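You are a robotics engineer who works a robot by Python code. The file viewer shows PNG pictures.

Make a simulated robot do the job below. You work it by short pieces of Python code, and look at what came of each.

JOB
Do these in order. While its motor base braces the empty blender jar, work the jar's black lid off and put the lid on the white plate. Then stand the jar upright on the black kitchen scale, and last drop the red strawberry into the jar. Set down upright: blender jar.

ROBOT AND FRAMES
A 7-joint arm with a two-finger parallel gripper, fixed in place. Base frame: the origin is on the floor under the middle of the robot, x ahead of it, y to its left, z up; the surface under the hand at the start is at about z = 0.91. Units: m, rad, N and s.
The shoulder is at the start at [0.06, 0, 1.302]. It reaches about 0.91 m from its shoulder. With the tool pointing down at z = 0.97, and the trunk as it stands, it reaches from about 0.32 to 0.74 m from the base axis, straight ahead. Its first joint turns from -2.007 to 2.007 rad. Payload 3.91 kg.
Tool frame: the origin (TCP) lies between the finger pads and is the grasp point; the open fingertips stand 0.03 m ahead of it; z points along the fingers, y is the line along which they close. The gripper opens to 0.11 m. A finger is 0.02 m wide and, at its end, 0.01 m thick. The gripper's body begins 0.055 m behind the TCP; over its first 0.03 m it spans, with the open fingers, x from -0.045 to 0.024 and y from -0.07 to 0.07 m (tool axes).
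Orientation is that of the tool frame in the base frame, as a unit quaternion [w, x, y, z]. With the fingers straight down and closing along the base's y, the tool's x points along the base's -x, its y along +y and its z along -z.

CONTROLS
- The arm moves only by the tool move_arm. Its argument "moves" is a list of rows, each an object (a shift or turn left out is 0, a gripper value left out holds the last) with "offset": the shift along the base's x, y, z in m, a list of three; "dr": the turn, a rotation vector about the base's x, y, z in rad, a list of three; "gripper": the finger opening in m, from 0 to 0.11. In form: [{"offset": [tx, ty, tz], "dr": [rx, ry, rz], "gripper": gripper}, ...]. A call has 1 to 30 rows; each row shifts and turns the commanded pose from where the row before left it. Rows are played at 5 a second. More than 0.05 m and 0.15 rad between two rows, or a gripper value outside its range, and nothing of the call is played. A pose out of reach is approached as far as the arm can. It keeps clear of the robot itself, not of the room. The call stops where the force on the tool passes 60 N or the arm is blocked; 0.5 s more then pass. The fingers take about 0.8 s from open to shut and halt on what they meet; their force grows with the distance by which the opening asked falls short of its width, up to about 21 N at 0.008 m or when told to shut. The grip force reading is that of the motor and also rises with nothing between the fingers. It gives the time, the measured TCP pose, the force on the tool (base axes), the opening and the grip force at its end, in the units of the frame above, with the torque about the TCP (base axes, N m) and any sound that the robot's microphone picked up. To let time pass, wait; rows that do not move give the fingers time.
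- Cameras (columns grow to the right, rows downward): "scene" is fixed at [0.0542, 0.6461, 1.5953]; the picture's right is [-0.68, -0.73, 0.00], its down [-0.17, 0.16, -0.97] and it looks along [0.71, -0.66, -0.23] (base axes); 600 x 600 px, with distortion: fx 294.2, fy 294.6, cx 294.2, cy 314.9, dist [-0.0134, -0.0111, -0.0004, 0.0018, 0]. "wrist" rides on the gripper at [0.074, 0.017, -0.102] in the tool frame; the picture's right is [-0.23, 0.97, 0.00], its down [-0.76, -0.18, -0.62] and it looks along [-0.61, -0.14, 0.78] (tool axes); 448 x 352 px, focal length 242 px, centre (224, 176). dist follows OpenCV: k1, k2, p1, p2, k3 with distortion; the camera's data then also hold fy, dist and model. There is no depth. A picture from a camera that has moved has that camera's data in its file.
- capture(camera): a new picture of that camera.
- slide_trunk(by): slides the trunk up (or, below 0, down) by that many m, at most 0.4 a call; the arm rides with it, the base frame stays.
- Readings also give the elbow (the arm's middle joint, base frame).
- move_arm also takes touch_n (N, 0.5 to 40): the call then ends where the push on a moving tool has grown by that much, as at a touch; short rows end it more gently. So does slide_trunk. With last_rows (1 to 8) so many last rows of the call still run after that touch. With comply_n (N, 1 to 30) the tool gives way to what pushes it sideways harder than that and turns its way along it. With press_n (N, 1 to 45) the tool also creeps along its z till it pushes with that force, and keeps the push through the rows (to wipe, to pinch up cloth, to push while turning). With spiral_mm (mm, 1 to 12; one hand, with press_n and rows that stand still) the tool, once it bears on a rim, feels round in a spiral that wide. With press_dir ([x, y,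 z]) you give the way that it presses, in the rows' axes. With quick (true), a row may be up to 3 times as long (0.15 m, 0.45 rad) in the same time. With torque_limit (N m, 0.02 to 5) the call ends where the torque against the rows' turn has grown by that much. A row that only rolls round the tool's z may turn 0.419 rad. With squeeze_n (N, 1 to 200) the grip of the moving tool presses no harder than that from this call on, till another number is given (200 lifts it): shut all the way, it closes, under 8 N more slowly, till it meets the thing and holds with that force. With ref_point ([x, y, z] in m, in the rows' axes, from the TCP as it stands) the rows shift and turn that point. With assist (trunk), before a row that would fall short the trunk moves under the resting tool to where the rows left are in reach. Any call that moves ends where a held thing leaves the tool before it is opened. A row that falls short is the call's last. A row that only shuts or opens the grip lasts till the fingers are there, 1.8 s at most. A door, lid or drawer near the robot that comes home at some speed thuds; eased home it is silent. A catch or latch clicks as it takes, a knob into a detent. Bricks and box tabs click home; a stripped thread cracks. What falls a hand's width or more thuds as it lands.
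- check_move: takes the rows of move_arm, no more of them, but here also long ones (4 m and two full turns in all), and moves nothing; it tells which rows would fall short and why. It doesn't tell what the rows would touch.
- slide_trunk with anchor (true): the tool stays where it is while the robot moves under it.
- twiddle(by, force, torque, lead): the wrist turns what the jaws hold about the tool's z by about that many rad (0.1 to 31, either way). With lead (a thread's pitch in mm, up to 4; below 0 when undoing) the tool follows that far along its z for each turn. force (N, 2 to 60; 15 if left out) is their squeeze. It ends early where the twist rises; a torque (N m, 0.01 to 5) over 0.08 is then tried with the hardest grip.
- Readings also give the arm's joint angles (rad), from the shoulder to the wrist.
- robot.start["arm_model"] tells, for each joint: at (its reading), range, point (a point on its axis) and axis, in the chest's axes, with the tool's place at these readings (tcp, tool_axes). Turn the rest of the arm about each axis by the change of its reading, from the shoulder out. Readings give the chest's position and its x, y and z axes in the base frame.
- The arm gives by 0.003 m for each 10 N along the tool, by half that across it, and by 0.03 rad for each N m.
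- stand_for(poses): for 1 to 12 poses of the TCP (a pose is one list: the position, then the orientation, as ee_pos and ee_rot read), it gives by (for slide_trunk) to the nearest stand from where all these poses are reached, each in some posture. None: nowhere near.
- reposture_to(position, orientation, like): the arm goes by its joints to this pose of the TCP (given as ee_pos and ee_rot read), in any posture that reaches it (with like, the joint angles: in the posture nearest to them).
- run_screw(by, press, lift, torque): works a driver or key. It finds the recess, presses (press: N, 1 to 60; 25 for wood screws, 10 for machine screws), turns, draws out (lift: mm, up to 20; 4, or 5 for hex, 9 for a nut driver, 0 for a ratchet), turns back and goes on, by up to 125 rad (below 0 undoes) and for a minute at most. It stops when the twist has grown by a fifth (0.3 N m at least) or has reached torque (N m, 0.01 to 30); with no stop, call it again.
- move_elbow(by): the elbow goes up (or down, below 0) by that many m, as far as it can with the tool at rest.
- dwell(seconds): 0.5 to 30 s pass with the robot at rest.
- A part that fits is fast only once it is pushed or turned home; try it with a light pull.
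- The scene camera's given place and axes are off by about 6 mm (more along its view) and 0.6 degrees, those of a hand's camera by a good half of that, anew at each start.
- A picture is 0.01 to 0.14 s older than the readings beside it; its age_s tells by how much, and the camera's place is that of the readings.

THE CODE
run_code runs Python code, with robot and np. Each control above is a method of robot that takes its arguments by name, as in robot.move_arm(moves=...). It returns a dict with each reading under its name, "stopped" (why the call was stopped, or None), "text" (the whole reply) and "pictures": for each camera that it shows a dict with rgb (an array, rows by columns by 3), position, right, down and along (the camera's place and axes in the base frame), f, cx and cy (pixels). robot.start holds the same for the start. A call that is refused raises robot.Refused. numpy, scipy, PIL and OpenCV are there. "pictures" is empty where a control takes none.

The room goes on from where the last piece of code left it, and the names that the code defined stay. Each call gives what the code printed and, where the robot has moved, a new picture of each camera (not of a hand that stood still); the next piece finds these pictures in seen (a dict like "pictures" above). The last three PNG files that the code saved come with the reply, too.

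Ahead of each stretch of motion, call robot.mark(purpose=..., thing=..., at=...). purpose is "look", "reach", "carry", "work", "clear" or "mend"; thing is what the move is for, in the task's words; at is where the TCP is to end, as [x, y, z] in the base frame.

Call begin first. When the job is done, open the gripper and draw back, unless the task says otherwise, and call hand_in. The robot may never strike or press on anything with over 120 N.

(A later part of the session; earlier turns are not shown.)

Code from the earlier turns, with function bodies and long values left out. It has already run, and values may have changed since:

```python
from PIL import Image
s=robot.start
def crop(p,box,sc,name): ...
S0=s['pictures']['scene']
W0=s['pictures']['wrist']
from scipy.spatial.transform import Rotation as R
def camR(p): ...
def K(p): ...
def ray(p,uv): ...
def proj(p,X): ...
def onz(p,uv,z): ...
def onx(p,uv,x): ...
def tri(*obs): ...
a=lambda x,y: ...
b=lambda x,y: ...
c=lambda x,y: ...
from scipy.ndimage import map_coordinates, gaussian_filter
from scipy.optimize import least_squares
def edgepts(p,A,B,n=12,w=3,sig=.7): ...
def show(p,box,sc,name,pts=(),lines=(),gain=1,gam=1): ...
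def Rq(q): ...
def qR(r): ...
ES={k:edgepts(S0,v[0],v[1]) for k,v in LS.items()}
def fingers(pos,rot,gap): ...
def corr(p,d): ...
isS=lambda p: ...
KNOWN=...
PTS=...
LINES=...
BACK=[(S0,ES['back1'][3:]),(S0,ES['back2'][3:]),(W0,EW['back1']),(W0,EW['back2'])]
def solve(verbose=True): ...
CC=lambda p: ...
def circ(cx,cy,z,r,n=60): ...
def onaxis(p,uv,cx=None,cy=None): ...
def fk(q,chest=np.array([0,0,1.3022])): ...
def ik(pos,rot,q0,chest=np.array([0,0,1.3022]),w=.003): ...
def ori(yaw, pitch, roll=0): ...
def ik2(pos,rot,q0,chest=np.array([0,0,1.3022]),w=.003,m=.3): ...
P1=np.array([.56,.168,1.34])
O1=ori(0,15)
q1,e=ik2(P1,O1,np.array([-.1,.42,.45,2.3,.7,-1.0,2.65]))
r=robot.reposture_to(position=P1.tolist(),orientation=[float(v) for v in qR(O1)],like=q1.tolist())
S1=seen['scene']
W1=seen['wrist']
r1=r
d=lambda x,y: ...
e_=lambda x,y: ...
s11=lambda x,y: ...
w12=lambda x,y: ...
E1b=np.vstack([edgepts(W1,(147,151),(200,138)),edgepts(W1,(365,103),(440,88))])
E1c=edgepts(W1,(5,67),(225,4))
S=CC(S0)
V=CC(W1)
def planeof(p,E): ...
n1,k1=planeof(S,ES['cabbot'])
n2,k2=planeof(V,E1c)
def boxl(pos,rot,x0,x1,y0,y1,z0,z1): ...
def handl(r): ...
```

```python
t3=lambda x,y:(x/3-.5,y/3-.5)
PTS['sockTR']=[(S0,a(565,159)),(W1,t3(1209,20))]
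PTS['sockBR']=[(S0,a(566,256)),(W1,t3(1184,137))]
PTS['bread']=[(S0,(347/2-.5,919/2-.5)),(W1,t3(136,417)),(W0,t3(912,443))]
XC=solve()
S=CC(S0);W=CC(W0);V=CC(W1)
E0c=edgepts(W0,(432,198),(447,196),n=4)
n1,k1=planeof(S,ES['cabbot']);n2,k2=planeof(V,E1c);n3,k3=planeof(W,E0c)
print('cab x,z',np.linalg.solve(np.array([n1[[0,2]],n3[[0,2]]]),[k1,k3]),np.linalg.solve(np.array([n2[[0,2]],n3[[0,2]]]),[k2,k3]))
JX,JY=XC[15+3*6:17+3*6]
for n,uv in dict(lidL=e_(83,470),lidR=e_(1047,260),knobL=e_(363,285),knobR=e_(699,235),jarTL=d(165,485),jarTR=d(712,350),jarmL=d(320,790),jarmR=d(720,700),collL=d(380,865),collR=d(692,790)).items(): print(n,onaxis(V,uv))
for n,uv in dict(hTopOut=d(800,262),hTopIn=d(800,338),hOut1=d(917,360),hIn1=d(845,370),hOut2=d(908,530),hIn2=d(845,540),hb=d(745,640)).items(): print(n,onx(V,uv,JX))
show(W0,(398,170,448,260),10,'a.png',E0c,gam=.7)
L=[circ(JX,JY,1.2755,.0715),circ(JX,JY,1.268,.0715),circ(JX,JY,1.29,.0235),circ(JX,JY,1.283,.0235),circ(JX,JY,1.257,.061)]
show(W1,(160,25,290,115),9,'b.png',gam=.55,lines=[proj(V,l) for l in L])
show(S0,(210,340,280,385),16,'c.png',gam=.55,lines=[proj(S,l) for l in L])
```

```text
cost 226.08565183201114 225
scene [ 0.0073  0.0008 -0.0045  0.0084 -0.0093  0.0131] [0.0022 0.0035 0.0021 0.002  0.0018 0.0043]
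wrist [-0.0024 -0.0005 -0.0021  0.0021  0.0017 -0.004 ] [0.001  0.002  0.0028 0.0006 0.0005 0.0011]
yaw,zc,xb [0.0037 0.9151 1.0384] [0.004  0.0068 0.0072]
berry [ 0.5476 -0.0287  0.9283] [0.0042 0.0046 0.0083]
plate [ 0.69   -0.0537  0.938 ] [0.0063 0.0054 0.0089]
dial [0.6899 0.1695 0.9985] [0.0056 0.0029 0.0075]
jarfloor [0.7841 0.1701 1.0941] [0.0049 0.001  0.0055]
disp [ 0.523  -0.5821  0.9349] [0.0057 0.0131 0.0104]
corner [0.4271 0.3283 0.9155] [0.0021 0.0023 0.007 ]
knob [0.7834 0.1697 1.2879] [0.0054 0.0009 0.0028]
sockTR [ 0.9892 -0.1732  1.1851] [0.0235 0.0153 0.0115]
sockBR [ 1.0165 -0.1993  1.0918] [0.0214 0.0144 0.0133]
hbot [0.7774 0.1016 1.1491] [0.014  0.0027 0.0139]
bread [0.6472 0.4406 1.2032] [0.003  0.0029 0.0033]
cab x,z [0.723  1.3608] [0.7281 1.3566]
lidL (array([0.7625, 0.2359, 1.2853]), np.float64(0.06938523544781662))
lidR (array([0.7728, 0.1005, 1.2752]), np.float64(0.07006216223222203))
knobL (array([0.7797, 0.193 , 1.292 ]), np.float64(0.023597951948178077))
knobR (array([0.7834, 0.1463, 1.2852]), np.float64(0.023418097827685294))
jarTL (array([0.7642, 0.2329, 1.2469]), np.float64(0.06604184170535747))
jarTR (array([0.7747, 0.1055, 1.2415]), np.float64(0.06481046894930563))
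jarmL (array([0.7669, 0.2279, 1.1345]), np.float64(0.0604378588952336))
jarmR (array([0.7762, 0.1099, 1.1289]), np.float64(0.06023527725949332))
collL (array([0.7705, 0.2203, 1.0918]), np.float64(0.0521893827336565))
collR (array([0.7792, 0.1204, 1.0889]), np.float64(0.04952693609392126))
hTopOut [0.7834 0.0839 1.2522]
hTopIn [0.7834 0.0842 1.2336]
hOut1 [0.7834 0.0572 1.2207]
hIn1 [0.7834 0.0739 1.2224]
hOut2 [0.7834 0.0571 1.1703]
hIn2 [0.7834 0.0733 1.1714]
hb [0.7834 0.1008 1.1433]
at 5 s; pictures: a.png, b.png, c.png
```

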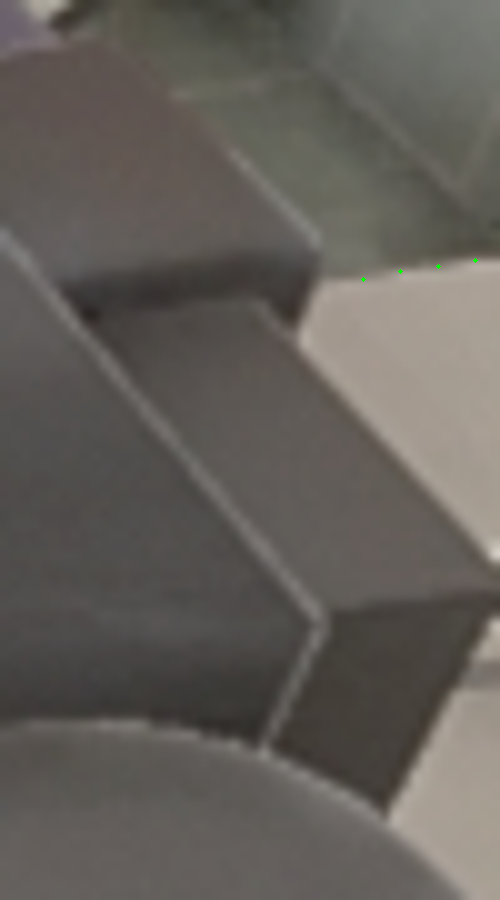

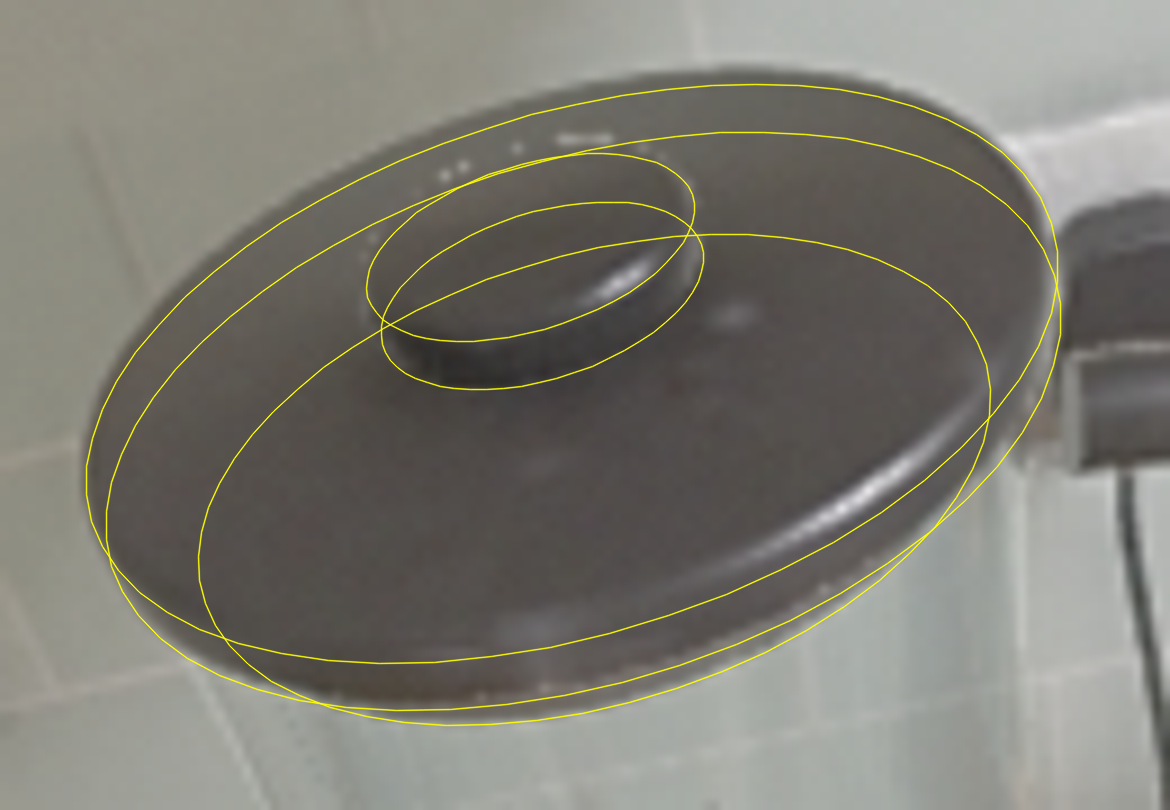

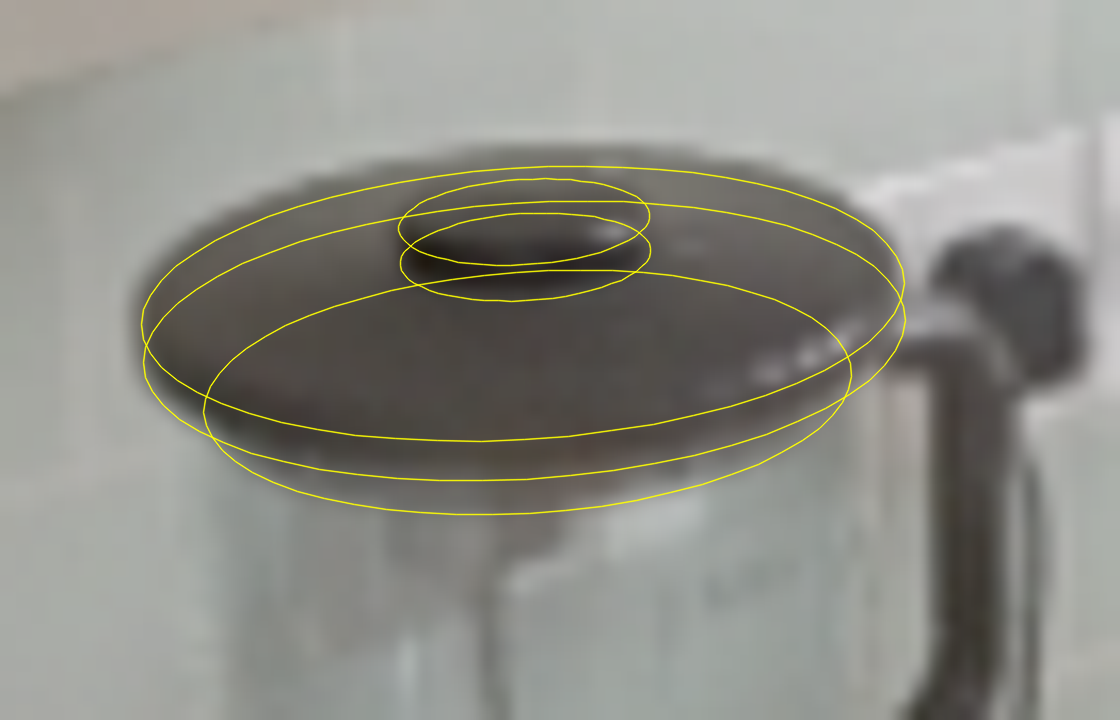

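```python
del PTS['bread']
XC=solve(False);print(XC[:15],XC[33:36])
from scipy.spatial.transform import Slerp, RotationSpline
from scipy.interpolate import PchipInterpolator
last=r1
def cur(): return np.array(last['ee_pos']),Rq(last['ee_rot'])
def plan(wps,grip=None,step=.035,rstep=.11,nmin=2,gspan=(0,1),start=None,ease=True):
    p0,o0=start or cur()
    P=np.array([p0]+[np.array(w[0],float) for w in wps]);O=[o0]
    for w in wps: O.append(w[1] if len(w)>1 and w[1] is not None else O[-1])
    seg=[max(np.linalg.norm(P[i+1]-P[i])/step,(O[i+1]*O[i].inv()).magnitude()/rstep,1e-3) for i in range(len(wps))]
    T=np.r_[0,np.cumsum(seg)];fp=PchipInterpolator(T,P);fo=Slerp(T,R.concatenate(O))
    n=max(nmin,int(np.ceil(T[-1]+(2 if ease and T[-1]>1 else 0))))
    while True:
        v=np.minimum(1,np.minimum(np.arange(1,n+1),np.arange(n,0,-1))/3.) if ease else np.ones(n)
        u=np.clip(np.r_[0,np.cumsum(v)]/v.sum()*T[-1],0,T[-1])
        ps=fp(u);os_=fo(u);dp=np.diff(ps,axis=0);dr=(os_[1:]*os_[:-1].inv()).as_rotvec()
        if np.linalg.norm(dp,axis=1).max()<.049 and np.linalg.norm(dr,axis=1).max()<.147: break
        n+=1
    rows=[{'offset':dp[i].tolist(),'dr':dr[i].tolist()} for i in range(n)]
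    if grip is not None:
        g0=min(.11,last['finger_gap']);gl=g0
        for i in range(n):
            f=np.clip(((i+1)/n-gspan[0])/(gspan[1]-gspan[0]),0,1);g=g0+(grip-g0)*f
            if f>0 and (f==1 or (abs(g-gl)>.004 and abs(g-grip)>.004)): rows[i]['gripper']=float(np.clip(g,0,.11));gl=g
    plan.ps,plan.os=ps,os_
    return rows
def brief(r):
    o=Rq(r['ee_rot']).as_matrix();z=o[:,2]
    print('t',r['clock'],'pos',r['ee_pos'],'yaw %.1f pitch %.1f roll %.1f'%(np.degrees(np.arctan2(o[0,1],-o[1,1])),np.degrees(np.arctan2(-z[2],o[2,0])),np.degrees(np.arcsin(o[2,1]))),'F',r['ft_force'],'T',r['torque'],'gap',r['finger_gap'],'gf',r['grasp_force'],'stop',r['stopped'],'\n   q',r['joint angles'],'elb',r['elbow'],{k:v for k,v in r.items() if k not in s})
def mv(rows,**k):
    global last
    last=robot.move_arm(moves=rows,**k);brief(last);return last
P=[.745,.170,1.318]
rows=plan([(P,ori(0,18))],grip=.072,step=.03)
print(robot.check_move(moves=rows)['text'])
robot.mark(purpose='reach',thing="jar's black lid",at=P)
r2=mv(rows)
```

```text
[ 0.0079  0.0012 -0.0047  0.0076 -0.008   0.0096 -0.0025 -0.0013 -0.001   0.0021  0.0016 -0.004   0.0027  0.9111  1.0423] [0.7855 0.1699 1.2869]
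every row is in reach
t 7.8 pos [0.744, 0.172, 1.3177] yaw -0.0 pitch 18.1 roll 0.4 F [0.2, 0.2, 0.0] T [-0.02, 0.0, -0.03] gap 0.0719 gf 0.0 stop None 
   q [-0.094, 0.712, 0.363, 1.688, 0.714, -0.681, 2.423] elb [0.3389, 0.04, 1.573] {"joints allow a turn about the tool's z of": [2.269, -6.283]}
at 8 s; pictures: scene, wrist
```

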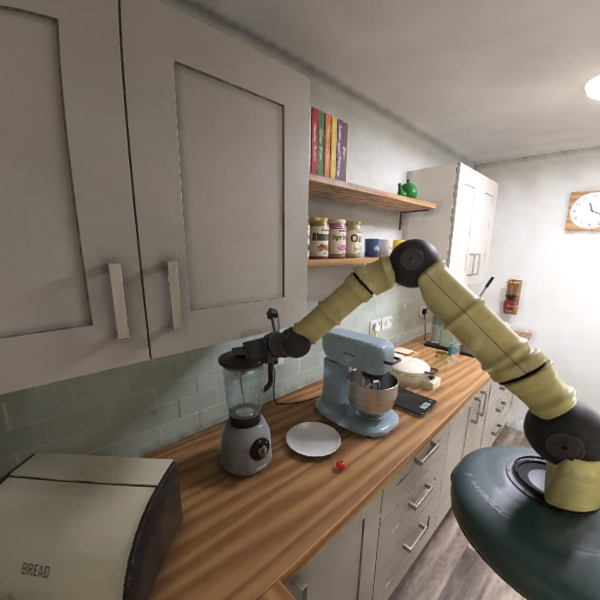

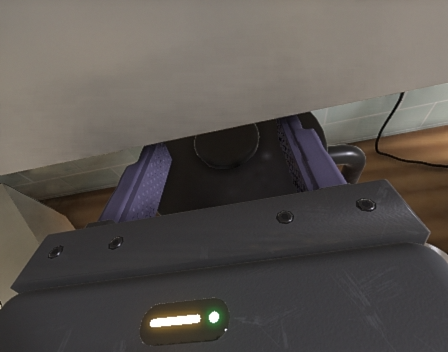

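```python
S2=seen['scene'];W2=seen['wrist'];S=CC(S0);W=CC(W0);V=CC(W1);V2=CC(W2)
E2c=np.vstack([edgepts(W2,(5,174),(135,147),n=6),edgepts(W2,(170,140),(275,118),n=6),edgepts(W2,(325,107),(440,83),n=6)])
n4,k4=planeof(V2,E2c)
for q,E in((S,ES['cabbot']),(V,E1c),(W,E0c)):
    n,k=planeof(q,E);print('cab',np.linalg.solve(np.array([n[[0,2]],n4[[0,2]]]),[k,k4]))
JX,JY=.7855,.1699
L=[circ(JX,JY,1.2755,.071),circ(JX,JY,1.29,.0235),circ(JX,JY,1.283,.0235)]
show(W2,(130,90,380,230),5,'a.png',gam=.5,lines=[proj(V2,l) for l in L])
show(W2,(180,110,280,190),11,'b.png',gam=.5,gain=1.8)
show(S2,(205,295,325,395),9,'c.png',gam=.55)
```

```text
cab [0.7321 1.3566]
cab [0.7336 1.3551]
cab [0.748  1.3406]
at 8 s; pictures: a.png, b.png, c.png
```

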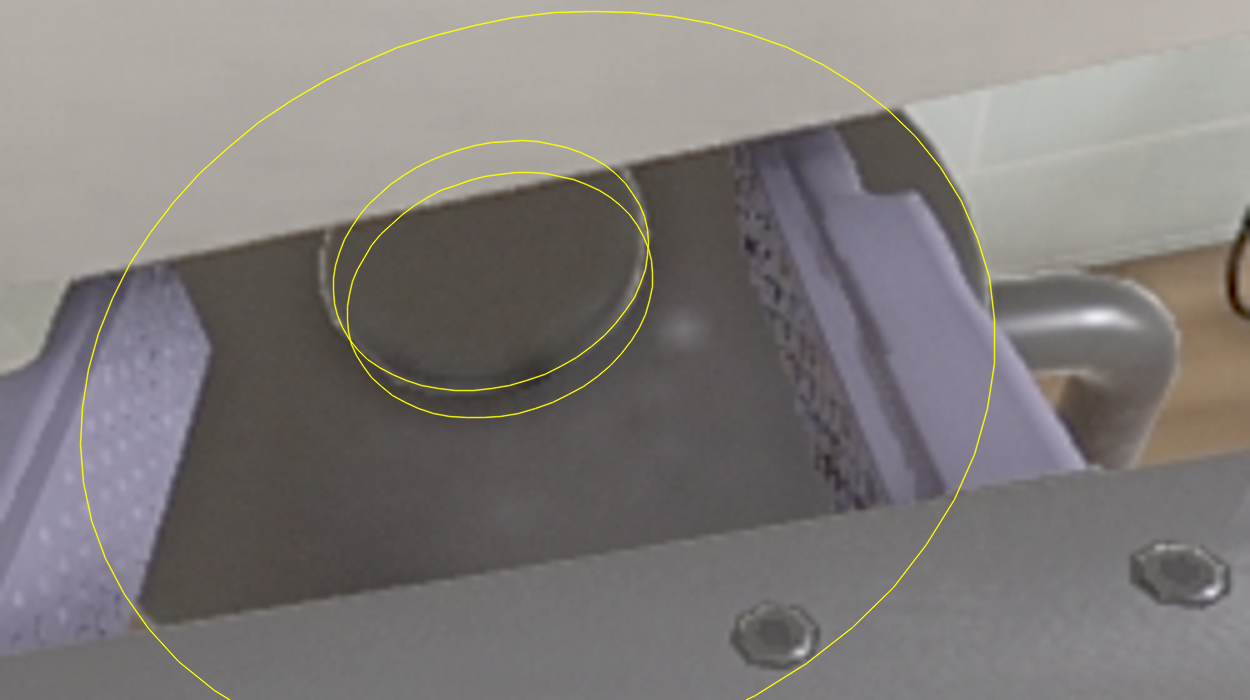

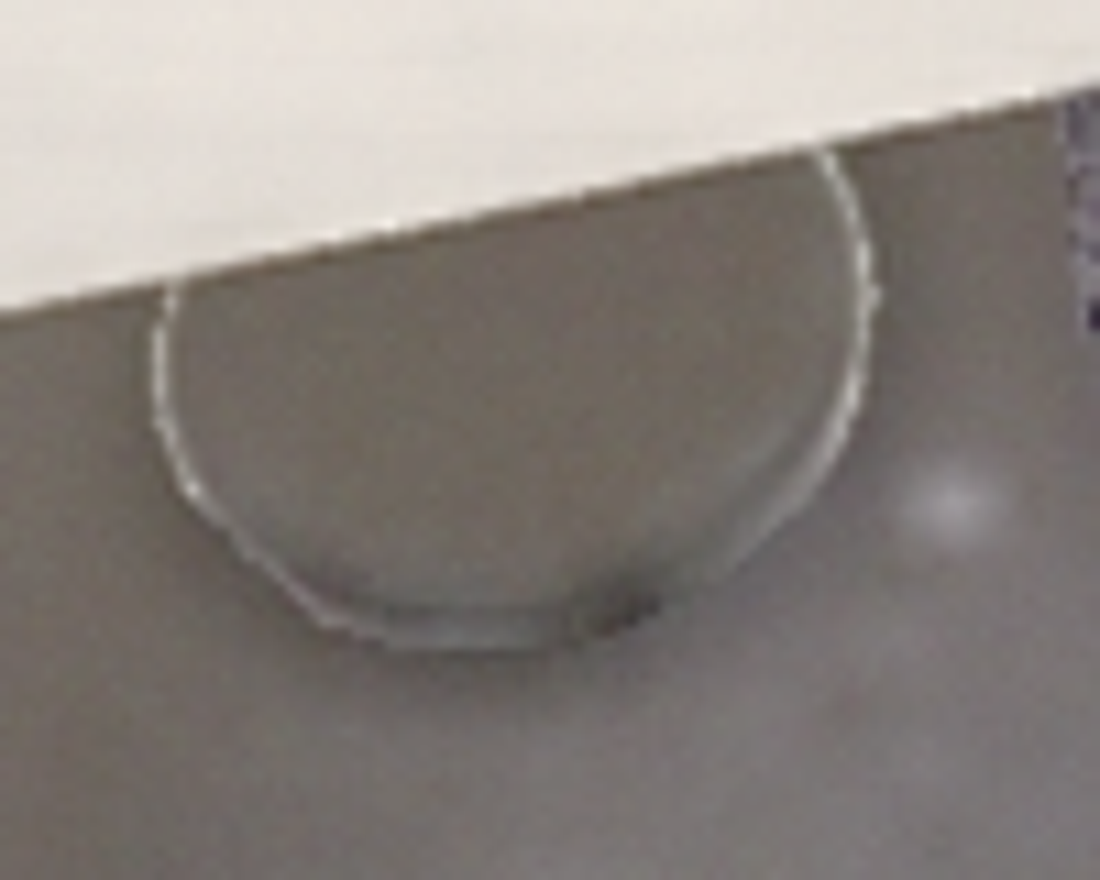

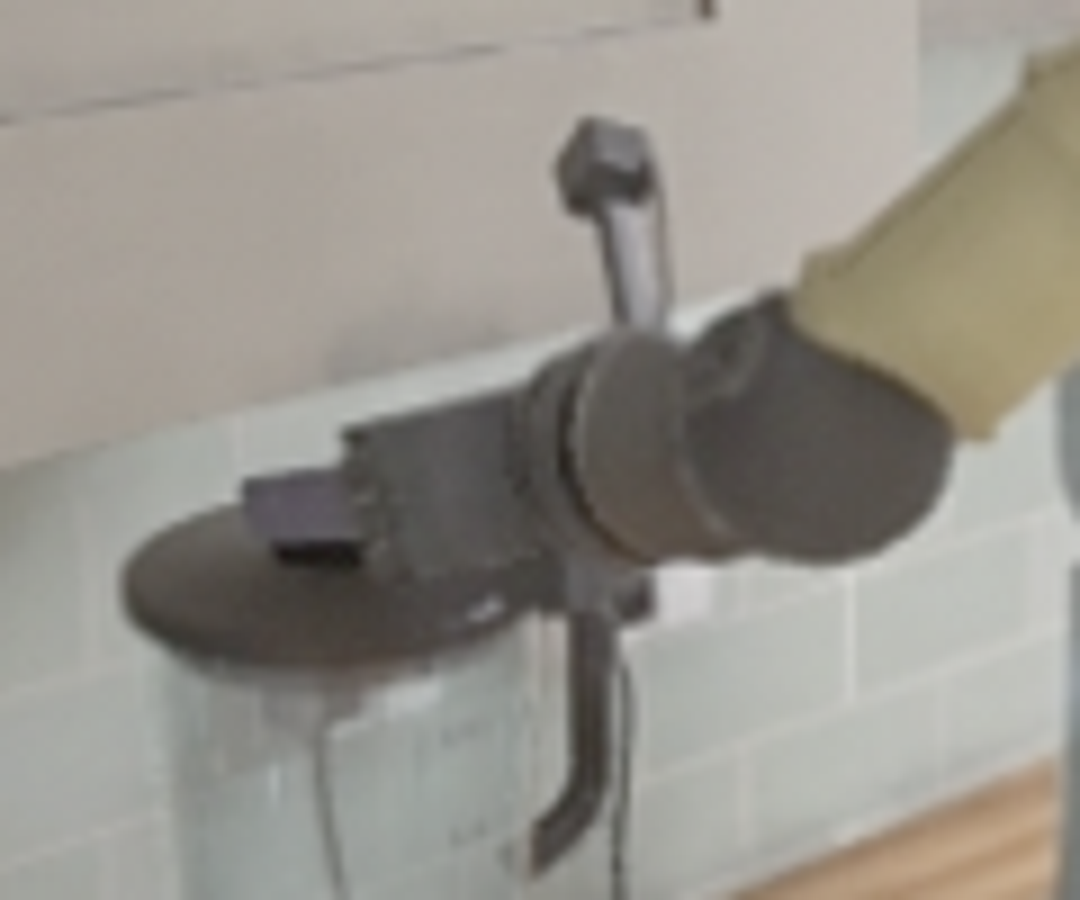

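```python
from scipy.spatial import ConvexHull
f11=lambda x,y:(180+x/11-.5,110+y/11-.5)
k2=[f11(*q) for q in [(168,295),(154,360),(158,425),(188,497),(250,563),(325,625),(400,648),(480,655),(570,645),(660,612),(740,570),(815,495),(860,410),(877,300),(863,215),(830,152)]]
k1=[e_(*q) for q in [(362,285),(372,238),(446,174),(517,147),(585,137),(645,147),(692,190),(700,240),(690,280),(640,330),(560,372),(490,386),(440,382),(398,362),(372,325)]]
l1=[e_(*q) for q in [(83,470),(110,380),(200,265),(330,172),(500,102),(740,66),(900,88),(1000,148),(1046,245),(1035,370),(965,483),(825,592),(660,665),(540,690),(400,697),(250,672),(140,605),(97,535)]]
def sil(p,pts,X):
    H=ConvexHull(proj(p,X));pts=np.array(pts);return (pts@H.equations[:,:2].T+H.equations[:,2]).max(1)
def puck(x,y,z,r,h,e=.002):
    return np.vstack([circ(x,y,z+sg*(h/2-e+e*np.sin(t)),r-e+e*np.cos(t)) for sg in(1,-1) for t in np.linspace(0,np.pi/2,4)])
o=least_squares(lambda x:np.r_[sil(V,k1,puck(*x)),sil(V2,k2,puck(*x))],[.785,.17,1.288,.0235,.01],x_scale=.001,diff_step=1e-5);print('knob',o.x,np.abs(o.fun).mean());KN=o.x
o=least_squares(lambda x:sil(V,l1,puck(KN[0],*x)),[.17,1.272,.071,.01],x_scale=.001,diff_step=1e-5);print('lid',o.x,np.abs(o.fun).mean());LD=o.x
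o=least_squares(lambda x:sil(V,[e_(500,718),e_(620,703),e_(760,650),e_(380,712)],circ(KN[0],LD[0],x[0],.061)),[1.257]);print('plug bottom',o.x)
```

```text
knob [0.7925 0.1711 1.2838 0.0251 0.0093] 0.23542124004743922
lid [0.1709 1.2688 0.0725 0.0121] 0.23862830872154403
plug bottom [1.251]
at 8 s; pictures: none, as the robot has not moved
```

```python
JX,JY=.7925,.171
P=[.7745,.171,1.2965]
robot.mark(purpose='reach',thing="jar's black lid",at=P)
rows=plan([([.768,.171,1.306],ori(0,20)),(P,)],step=.006,ease=False)
r3=mv(rows,touch_n=2.5)
```

```text
t 9.8 pos [0.7758, 0.1699, 1.2968] yaw 0.0 pitch 19.5 roll -0.3 F [0.7, 0.2, 0.3] T [-0.02, -0.02, -0.02] gap 0.0719 gf 0.0 stop None 
   q [-0.094, 0.799, 0.351, 1.562, 0.735, -0.621, 2.377] elb [0.3629, 0.0395, 1.547] {"joints allow a turn about the tool's z of": [2.269, -6.283]}
at 10 s; pictures: scene, wrist
```

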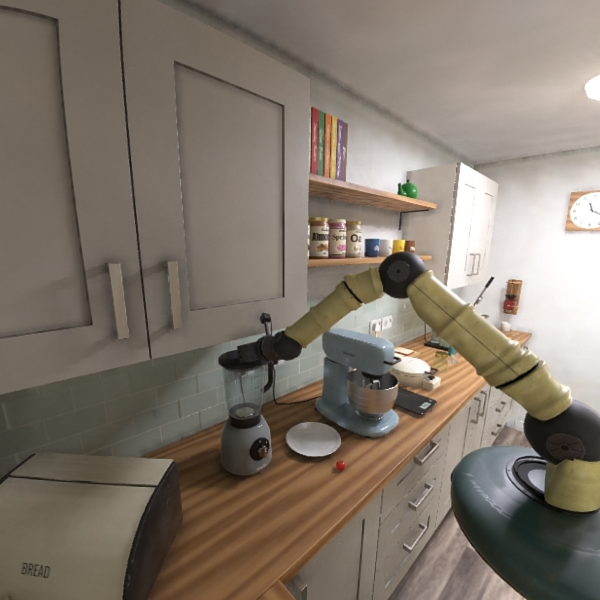

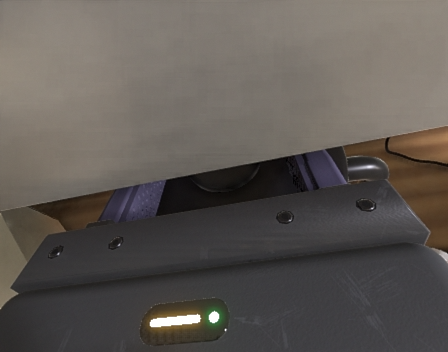

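```python
robot.mark(purpose='reach',thing="jar's black lid",at=[.7755,.1707,1.2948])
r=mv([{'offset':[0,.0004,-.001]},{'offset':[0,.0004,-.001]}],touch_n=2)
r4=mv([{'gripper':0.0},{},{}])
print(r4['text'])
```

```text
t 10.8 pos [0.7743, 0.1717, 1.2961] yaw -0.0 pitch 19.5 roll -0.2 F [-0.1, -0.4, 1.9] T [-0.07, -0.06, -0.03] gap 0.0719 gf 0.1 stop stopped in row 2: the force on the tool changed by as much as was asked; the commanded pose now lies on the row's line, as far along as the tool got 
   q [-0.096, 0.799, 0.351, 1.562, 0.735, -0.625, 2.377] elb [0.3611, 0.043, 1.5476] {"joints allow a turn about the tool's z of": [2.269, -6.283], 'stopped in row 2': "the force on the tool changed by as much as was asked; the commanded pose now lies on the row's line, as far along as the tool got"}
t 12.0 pos [0.774, 0.1715, 1.2965] yaw 0.1 pitch 19.7 roll -0.3 F [-0.6, -0.6, 0.8] T [-0.01, 0.0, -0.03] gap 0.0511 gf 20.9 stop None 
   q [-0.094, 0.798, 0.353, 1.564, 0.74, -0.62, 2.375] elb [0.3575, 0.0433, 1.547] {'mean force': [-0.11, -0.21, 1.74], "joints allow a turn about the tool's z of": [2.269, -6.283]}
clock: 12.0
ee_pos: [0.774, 0.1715, 1.2965]
ee_rot: [-0.003, 0.818, -0.001, 0.576]
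ft_force: [-0.6, -0.6, 0.8]
mean force: [-0.11, -0.21, 1.74]
torque: [-0.01, 0.0, -0.03]
finger_gap: 0.0511
grasp_force: 20.9
joint angles: [-0.094, 0.798, 0.353, 1.564, 0.74, -0.62, 2.375]
elbow: [0.3575, 0.0433, 1.547]
joints allow a turn about the tool's z of: [2.269, -6.283]
trunk travel left (down, up): [-0.887, 0.103]
chest position: [-0.0003, -0.0, 1.3023]
chest axes: [[1.0, 0.0, -0.0001], [0.0, 1.0, 0.0], [0.0001, 0.0, 1.0]]
at 12 s; pictures: scene, wrist
```

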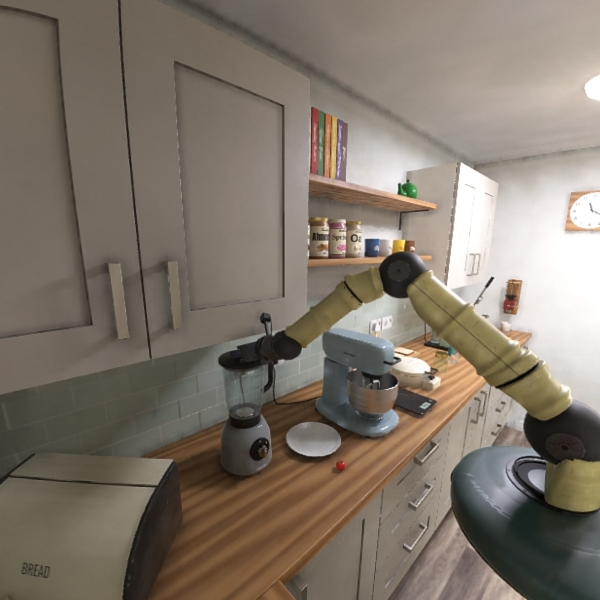

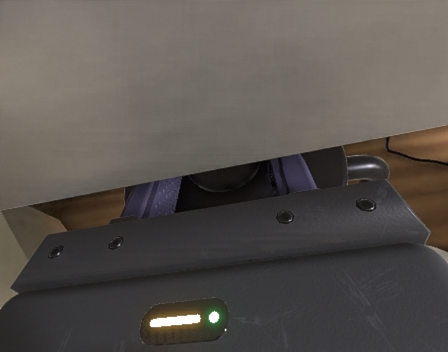

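```python
S4=seen['scene'];W4=seen['wrist']
robot.mark(purpose='work',thing="jar's black lid",at=[.774,.1715,1.3025])
r5=mv([{'offset':[0,0,.0015]}]*4+[{},{},{}],touch_n=22)
def pair(ps,box,sc,name,gam=.6):
    ims=[np.array(Image.fromarray((255*(p['rgb']/255.)**gam).astype(np.uint8)).crop(box).resize(((box[2]-box[0])*sc,(box[3]-box[1])*sc),Image.BICUBIC)) for p in ps]
    Image.fromarray(np.hstack(ims)).save(name)
cap=lambda n:robot.capture(camera=n)['pictures'][n]
S5=cap('scene');pair([S4,S5],(210,330,285,450),8,'a.png')
```

```text
t 13.6 pos [0.7752, 0.1708, 1.3023] yaw -0.1 pitch 19.8 roll -0.3 F [-0.6, -0.2, -1.0] T [0.01, 0.01, -0.02] gap 0.0511 gf 21.3 stop None 
   q [-0.096, 0.789, 0.349, 1.559, 0.754, -0.607, 2.361] elb [0.357, 0.0411, 1.5505] {'mean force': [-0.19, -0.02, -0.72], "joints allow a turn about the tool's z of": [2.443, -6.283]}
at 14 s; pictures: scene, wrist, a.png
```

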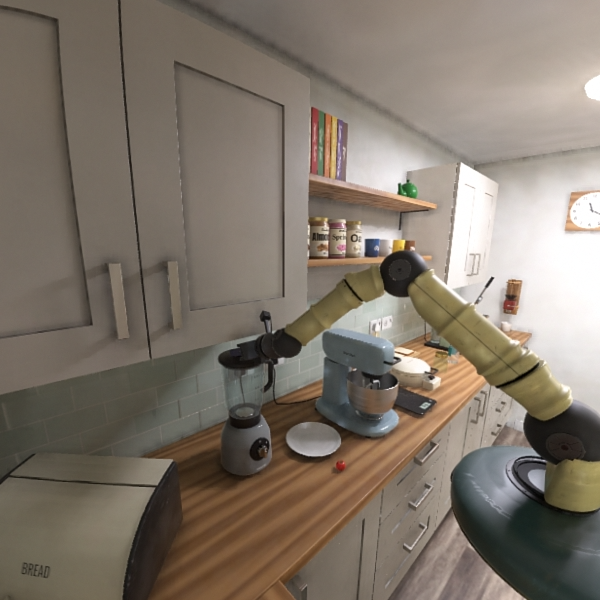

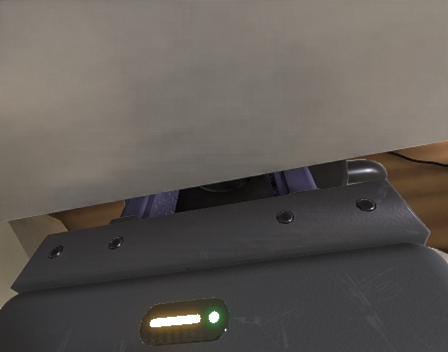

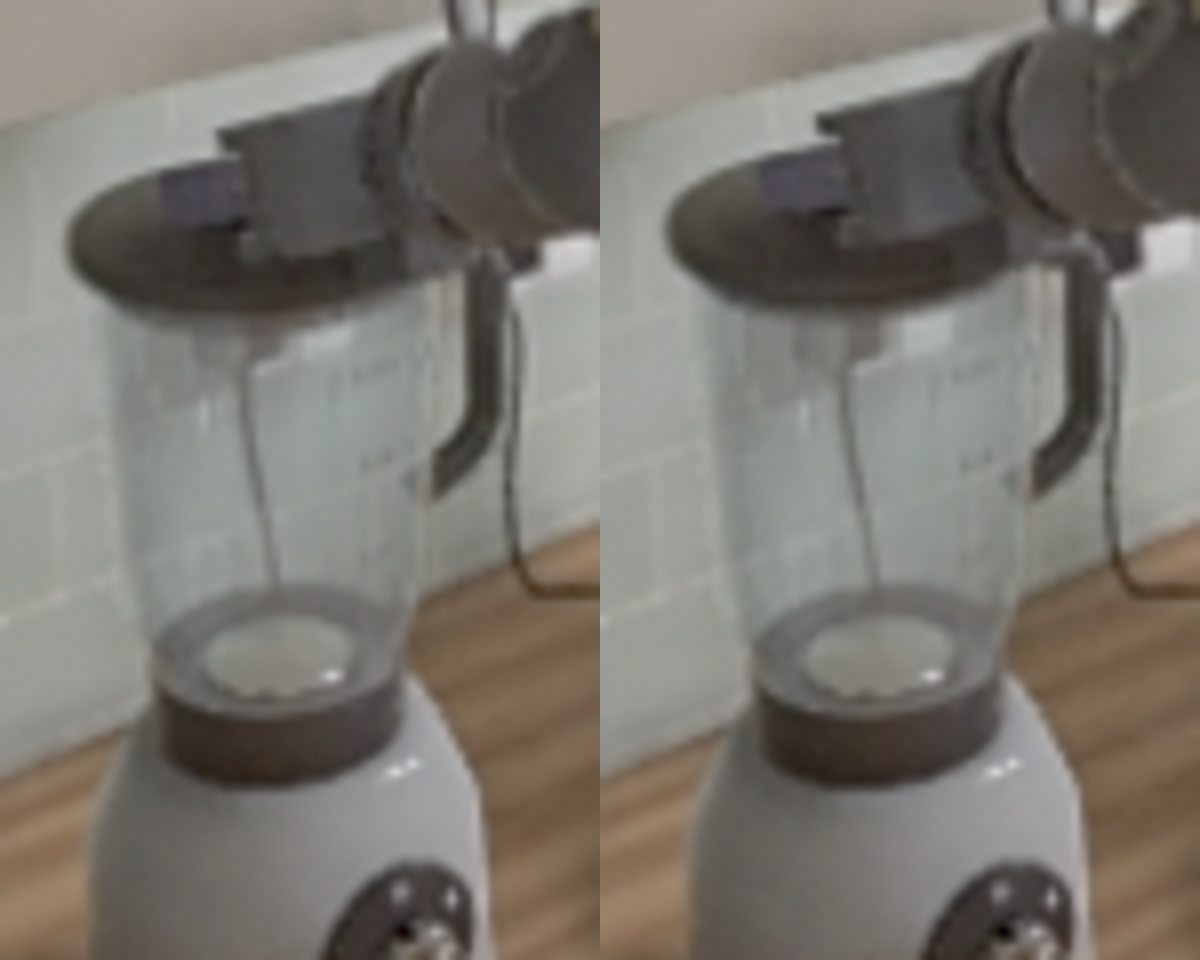

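```python
W5=seen['wrist'];V5=CC(W5)
E5c=np.vstack([edgepts(W5,(10,220),(120,200),n=6),edgepts(W5,(320,163),(380,152),n=6)])
n5,k5=planeof(V5,E5c)
for q,E in((S,ES['cabbot']),(V,E1c),(V2,E2c)):
    n,k=planeof(q,E);print('cab',np.linalg.solve(np.array([n[[0,2]],n5[[0,2]]]),[k,k5]))
p0,o0=cur()
for uv in [(224,204),(224,255)]:
    o,dd=ray(V5,uv);ot=o0.inv().apply(o-p0);dt=o0.inv().apply(dd)
    for xt in(.02,.024):
        X=ot+dt*(xt-ot[0])/dt[0];print(X,o0.apply(X)+p0)
print(V5['position'])
```

```text
cab [0.7325 1.3564]
cab [0.7332 1.3552]
cab [0.7329 1.3558]
[ 0.02    0.0075 -0.0498] [0.7351 0.1631 1.3379]
[ 0.024   0.0085 -0.0539] [0.7326 0.1621 1.3431]
[ 0.02    0.0076 -0.0685] [0.7175 0.1631 1.3443]
[ 0.024   0.0085 -0.0712] [0.7163 0.1621 1.3489]
[0.7014 0.15   1.4077]
at 14 s; pictures: none, as the robot has not moved
```

```python
P=[.755,.171,1.322]
robot.mark(purpose='work',thing="jar's black lid",at=P)
rows=plan([([.7745,.171,1.311],),([.772,.171,1.315],),([.765,.171,1.32],),(P,)],step=.004,ease=False)
r6=mv(rows,touch_n=3.5)
S6=cap('scene');pair([S4,S6],(210,330,285,450),8,'a.png')
```

```text
t 15.9 pos [0.7556, 0.1705, 1.3205] yaw 0.1 pitch 19.8 roll -0.3 F [0.2, -0.2, -0.8] T [-0.01, 0.04, -0.01] gap 0.0511 gf 20.7 stop None 
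   q [-0.093, 0.721, 0.36, 1.63, 0.777, -0.618, 2.361] elb [0.3417, 0.0418, 1.5694] {"joints allow a turn about the tool's z of": [2.443, -6.283]}
at 16 s; pictures: scene, wrist, a.png
```

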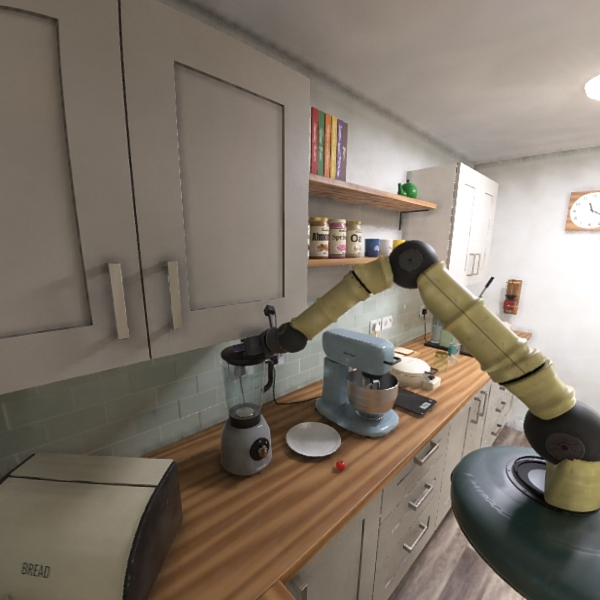

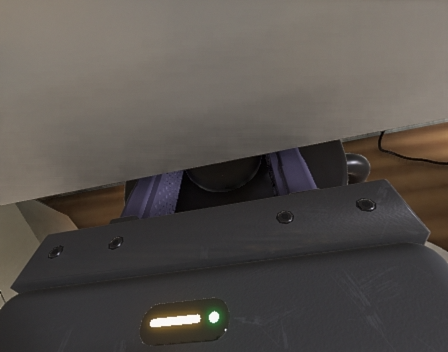

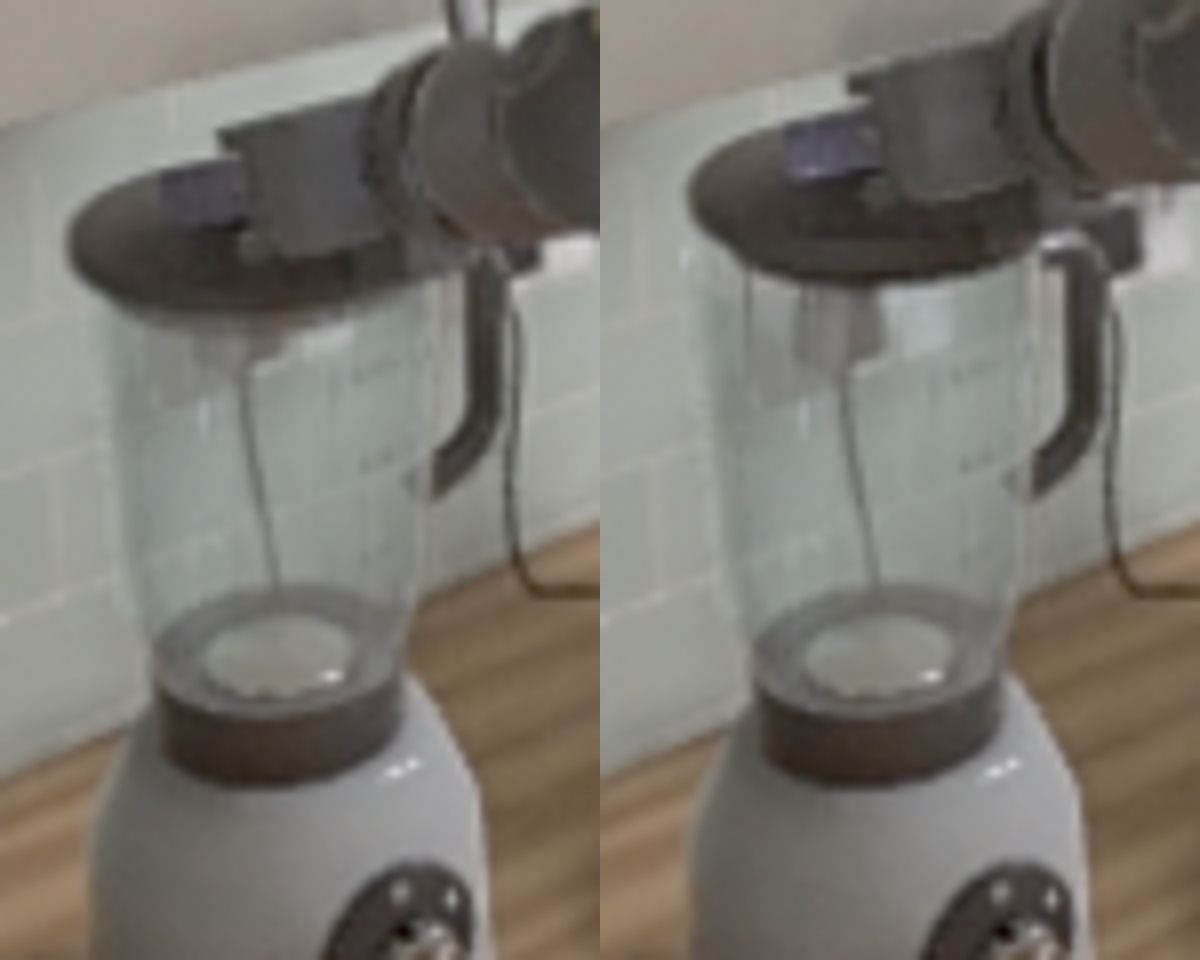

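```python
KNOWN.append((S0,np.array([.7925,.1711,1.2838]),s11(414,209),.4))
KNOWN.append((W1,np.array([.7925,.1711,1.2838]),tuple(proj(V,[.7925,.1711,1.2838])[0]),.6))
LINES.append((W2,E2c,'y'))
XC=solve();S=CC(S0);W=CC(W0);V=CC(W1)
def ringpts(p,c0,rx,ry,n=28,w=.25):
    im=gaussian_filter(p['rgb'][...,2].astype(float),.6);out=[]
    for t in np.linspace(0,2*np.pi,n,endpoint=False):
        f=np.linspace(1-w,1+w,120);g=np.c_[c0[0]+rx*f*np.cos(t),c0[1]+ry*f*np.sin(t)]
        out.append(g[np.gradient(map_coordinates(im,[g[:,1],g[:,0]],order=3)).argmin()])
    return np.array(out)
pS=ringpts(S0,a(741,715),27.5,17.5);pW=ringpts(W0,c(668,341),25.5,22)
o=least_squares(lambda x:np.r_[sil(S,pS,circ(*x)),sil(W,pW,circ(*x))],[.69,-.058,.93,.1],x_scale=.001,diff_step=1e-5);print('plate',o.x,np.abs(o.fun).mean());PL=o.x
wp=[([.70,.165,1.328],ori(0,19.8)),([.625,.10,1.32],),([.62,.0,1.22],),([PL[0]-.03,PL[1],1.07],ori(3,19.8))]
rows=plan(wp,step=.03);print(len(rows),robot.check_move(moves=rows)['text'])
for p_ in plan.ps: print(p_,round(np.hypot(p_[0]+.0185-JX,p_[1]-JY)-.0725-.067,3),round(np.hypot(p_[0]+.0185-JX,p_[1]-.063)-.0725-.012,3))
```

```text
cost 42.51520419617613 241
scene [ 0.0078 -0.0016 -0.0052  0.0078 -0.007   0.0053] [0.0021 0.0032 0.0019 0.0023 0.0017 0.003 ]
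wrist [-0.0026  0.0001 -0.0017  0.0019  0.0016 -0.0041] [0.001  0.0018 0.0025 0.0006 0.0005 0.001 ]
yaw,zc,xb [0.0049 0.9068 1.0471] [0.0036 0.0043 0.0046]
berry [ 0.5516 -0.0321  0.9177] [0.0036 0.0042 0.0064]
plate [ 0.696  -0.0573  0.9276] [0.0057 0.0053 0.0073]
dial [0.6967 0.1686 0.9877] [0.0048 0.003  0.0058]
jarfloor [0.791  0.1703 1.0862] [0.0035 0.001  0.0037]
disp [ 0.5254 -0.5885  0.9279] [0.005  0.012  0.0092]
corner [0.4279 0.3305 0.9061] [0.0022 0.002  0.0044]
knob [0.791  0.1702 1.2841] [0.004  0.0008 0.0021]
sockTR [ 1.0137 -0.189   1.173 ] [0.0203 0.0134 0.01  ]
sockBR [ 1.039  -0.214   1.0775] [0.0181 0.0122 0.0112]
hbot [0.779  0.1013 1.1476] [0.0134 0.0026 0.0134]
plate [ 0.702  -0.061   0.9277  0.1004] 0.10801885703936658
18 every row is in reach
[0.7556 0.1705 1.3205] -0.121 0.025
[0.7453 0.1703 1.3225] -0.111 0.027
[0.7253 0.1688 1.3259] -0.091 0.032
[0.6982 0.1646 1.328 ] -0.063 0.042
[0.6702 0.152  1.3271] -0.034 0.052
[0.6435 0.1305 1.3247] -0.003 0.062
[0.6269 0.1071 1.3213] 0.021 0.069
[0.6237 0.0862 1.3147] 0.033 0.068
[0.6221 0.0638 1.2984] 0.046 0.067
[0.621  0.0411 1.2754] 0.061 0.07
[0.6203 0.0201 1.2495] 0.076 0.075
[0.62   0.0026 1.2242] 0.089 0.081
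[ 0.6214 -0.0113  1.2009] 0.098 0.085
[ 0.6264 -0.0243  1.1767] 0.105 0.087
[ 0.6347 -0.0361  1.1515] 0.11 0.086
[ 0.6454 -0.0464  1.1253] 0.113 0.084
[ 0.658  -0.0548  1.0981] 0.114 0.081
[ 0.6672 -0.0592  1.0795] 0.114 0.078
[ 0.672 -0.061  1.07 ] 0.114 0.076
at 16 s; pictures: scene, wrist
```

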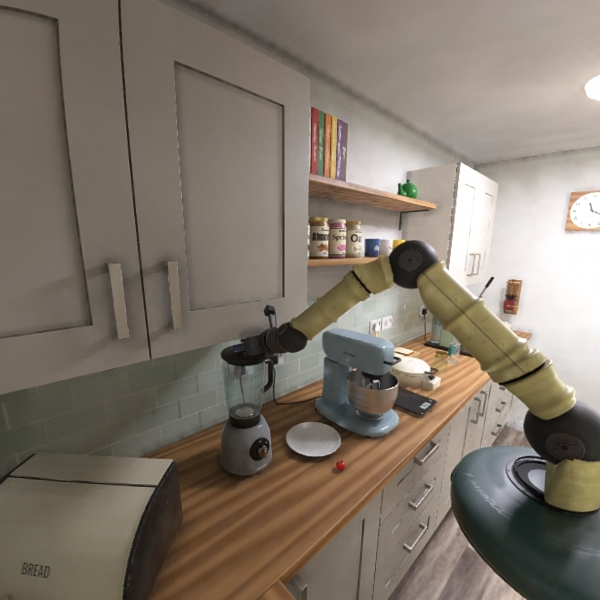

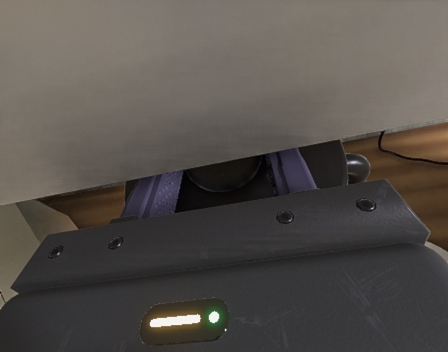

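```python
P=[.682,-.061,1.005]
wp=[([.70,.165,1.328],ori(0,19.8)),([.635,.10,1.322],),([.63,-.005,1.22],),([.675,-.057,1.06],ori(0,19.8)),(P,)]
rows=plan(wp,step=.028);t=robot.check_move(moves=rows)['text'];print(len(rows),t)
assert 'every row' in t
robot.mark(purpose='carry',thing="jar's black lid",at=[.682,-.061,.962])
r7=mv(rows)
S7=cap('scene');show(S7,(270,380,400,490),8,'a.png',gam=.65)
```

```text
21 every row is in reach
t 20.6 pos [0.6824, -0.0606, 1.0081] yaw 0.1 pitch 20.1 roll 0.1 F [0.1, 0.0, -1.1] T [-0.02, -0.03, -0.01] gap 0.0511 gf 21.4 stop None 
   q [0.531, 1.349, 0.494, 1.838, -0.201, -1.089, 2.634] elb [0.4011, -0.1773, 1.3538] {"joints allow a turn about the tool's z of": [1.396, -4.712]}
at 21 s; pictures: scene, wrist, a.png
```

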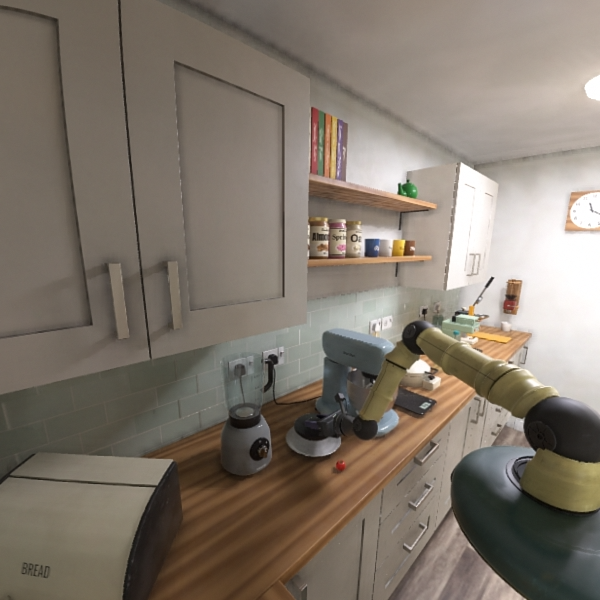

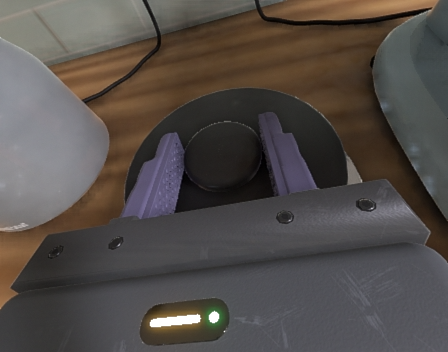

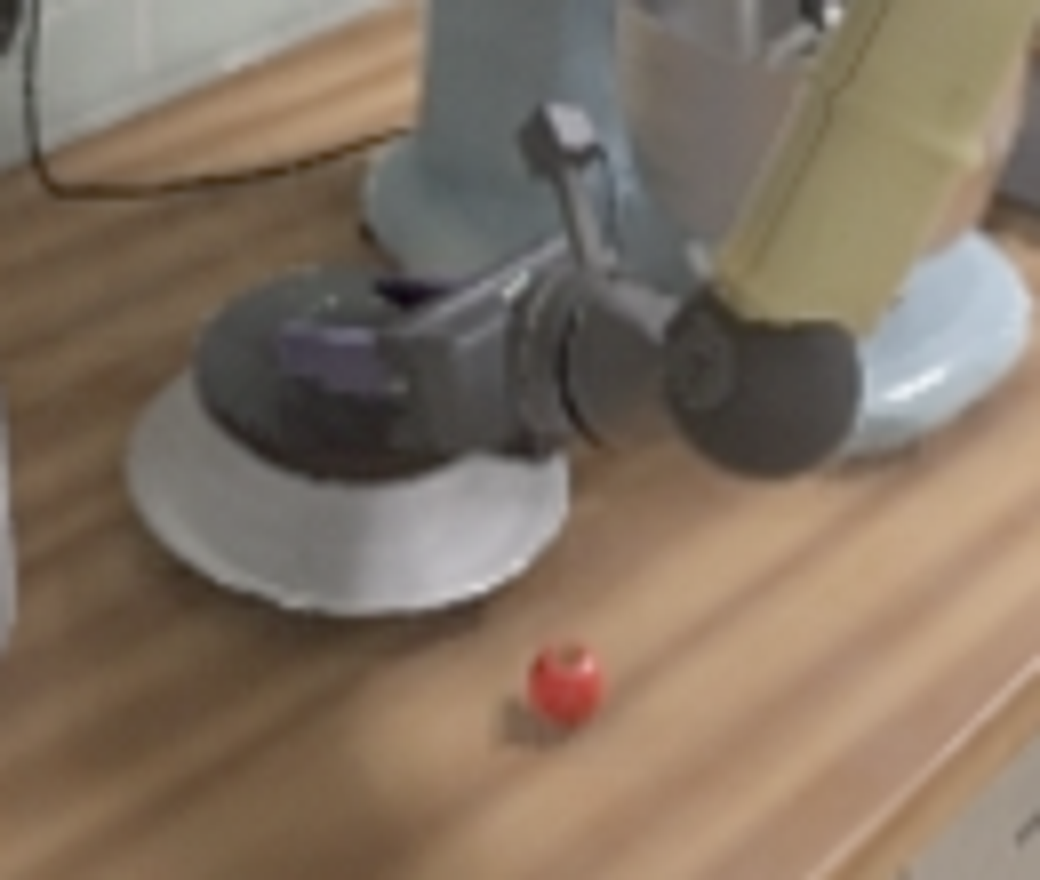

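```python
W7=seen['wrist'];V7=CC(W7)
print(sil(V7,[(348,155),(361,180)],circ(*PL)))
P=[.683,-.061,.95]
rows=plan([(P,)],step=.004,ease=False)
r8=mv(rows,touch_n=2.5)
S8=cap('scene');show(S8,(270,380,400,490),8,'a.png',gam=.65)
```

```text
[-2.9584 -4.3462]
t 23.9 pos [0.681, -0.0611, 0.9626] yaw 0.1 pitch 20.1 roll 0.1 F [-0.6, 0.1, -0.9] T [-0.01, 0.04, 0.0] gap 0.0511 gf 21.2 stop stopped in row 14: the force on the tool changed by as much as was asked; the commanded pose now lies on the row's line, as far along as the tool got 
   q [0.515, 1.456, 0.468, 1.751, -0.246, -1.105, 2.646] elb [0.407, -0.1784, 1.3129] {"joints allow a turn about the tool's z of": [1.047, -4.363], 'stopped in row 14': "the force on the tool changed by as much as was asked; the commanded pose now lies on the row's line, as far along as the tool got"}
at 24 s; pictures: scene, wrist, a.png
```

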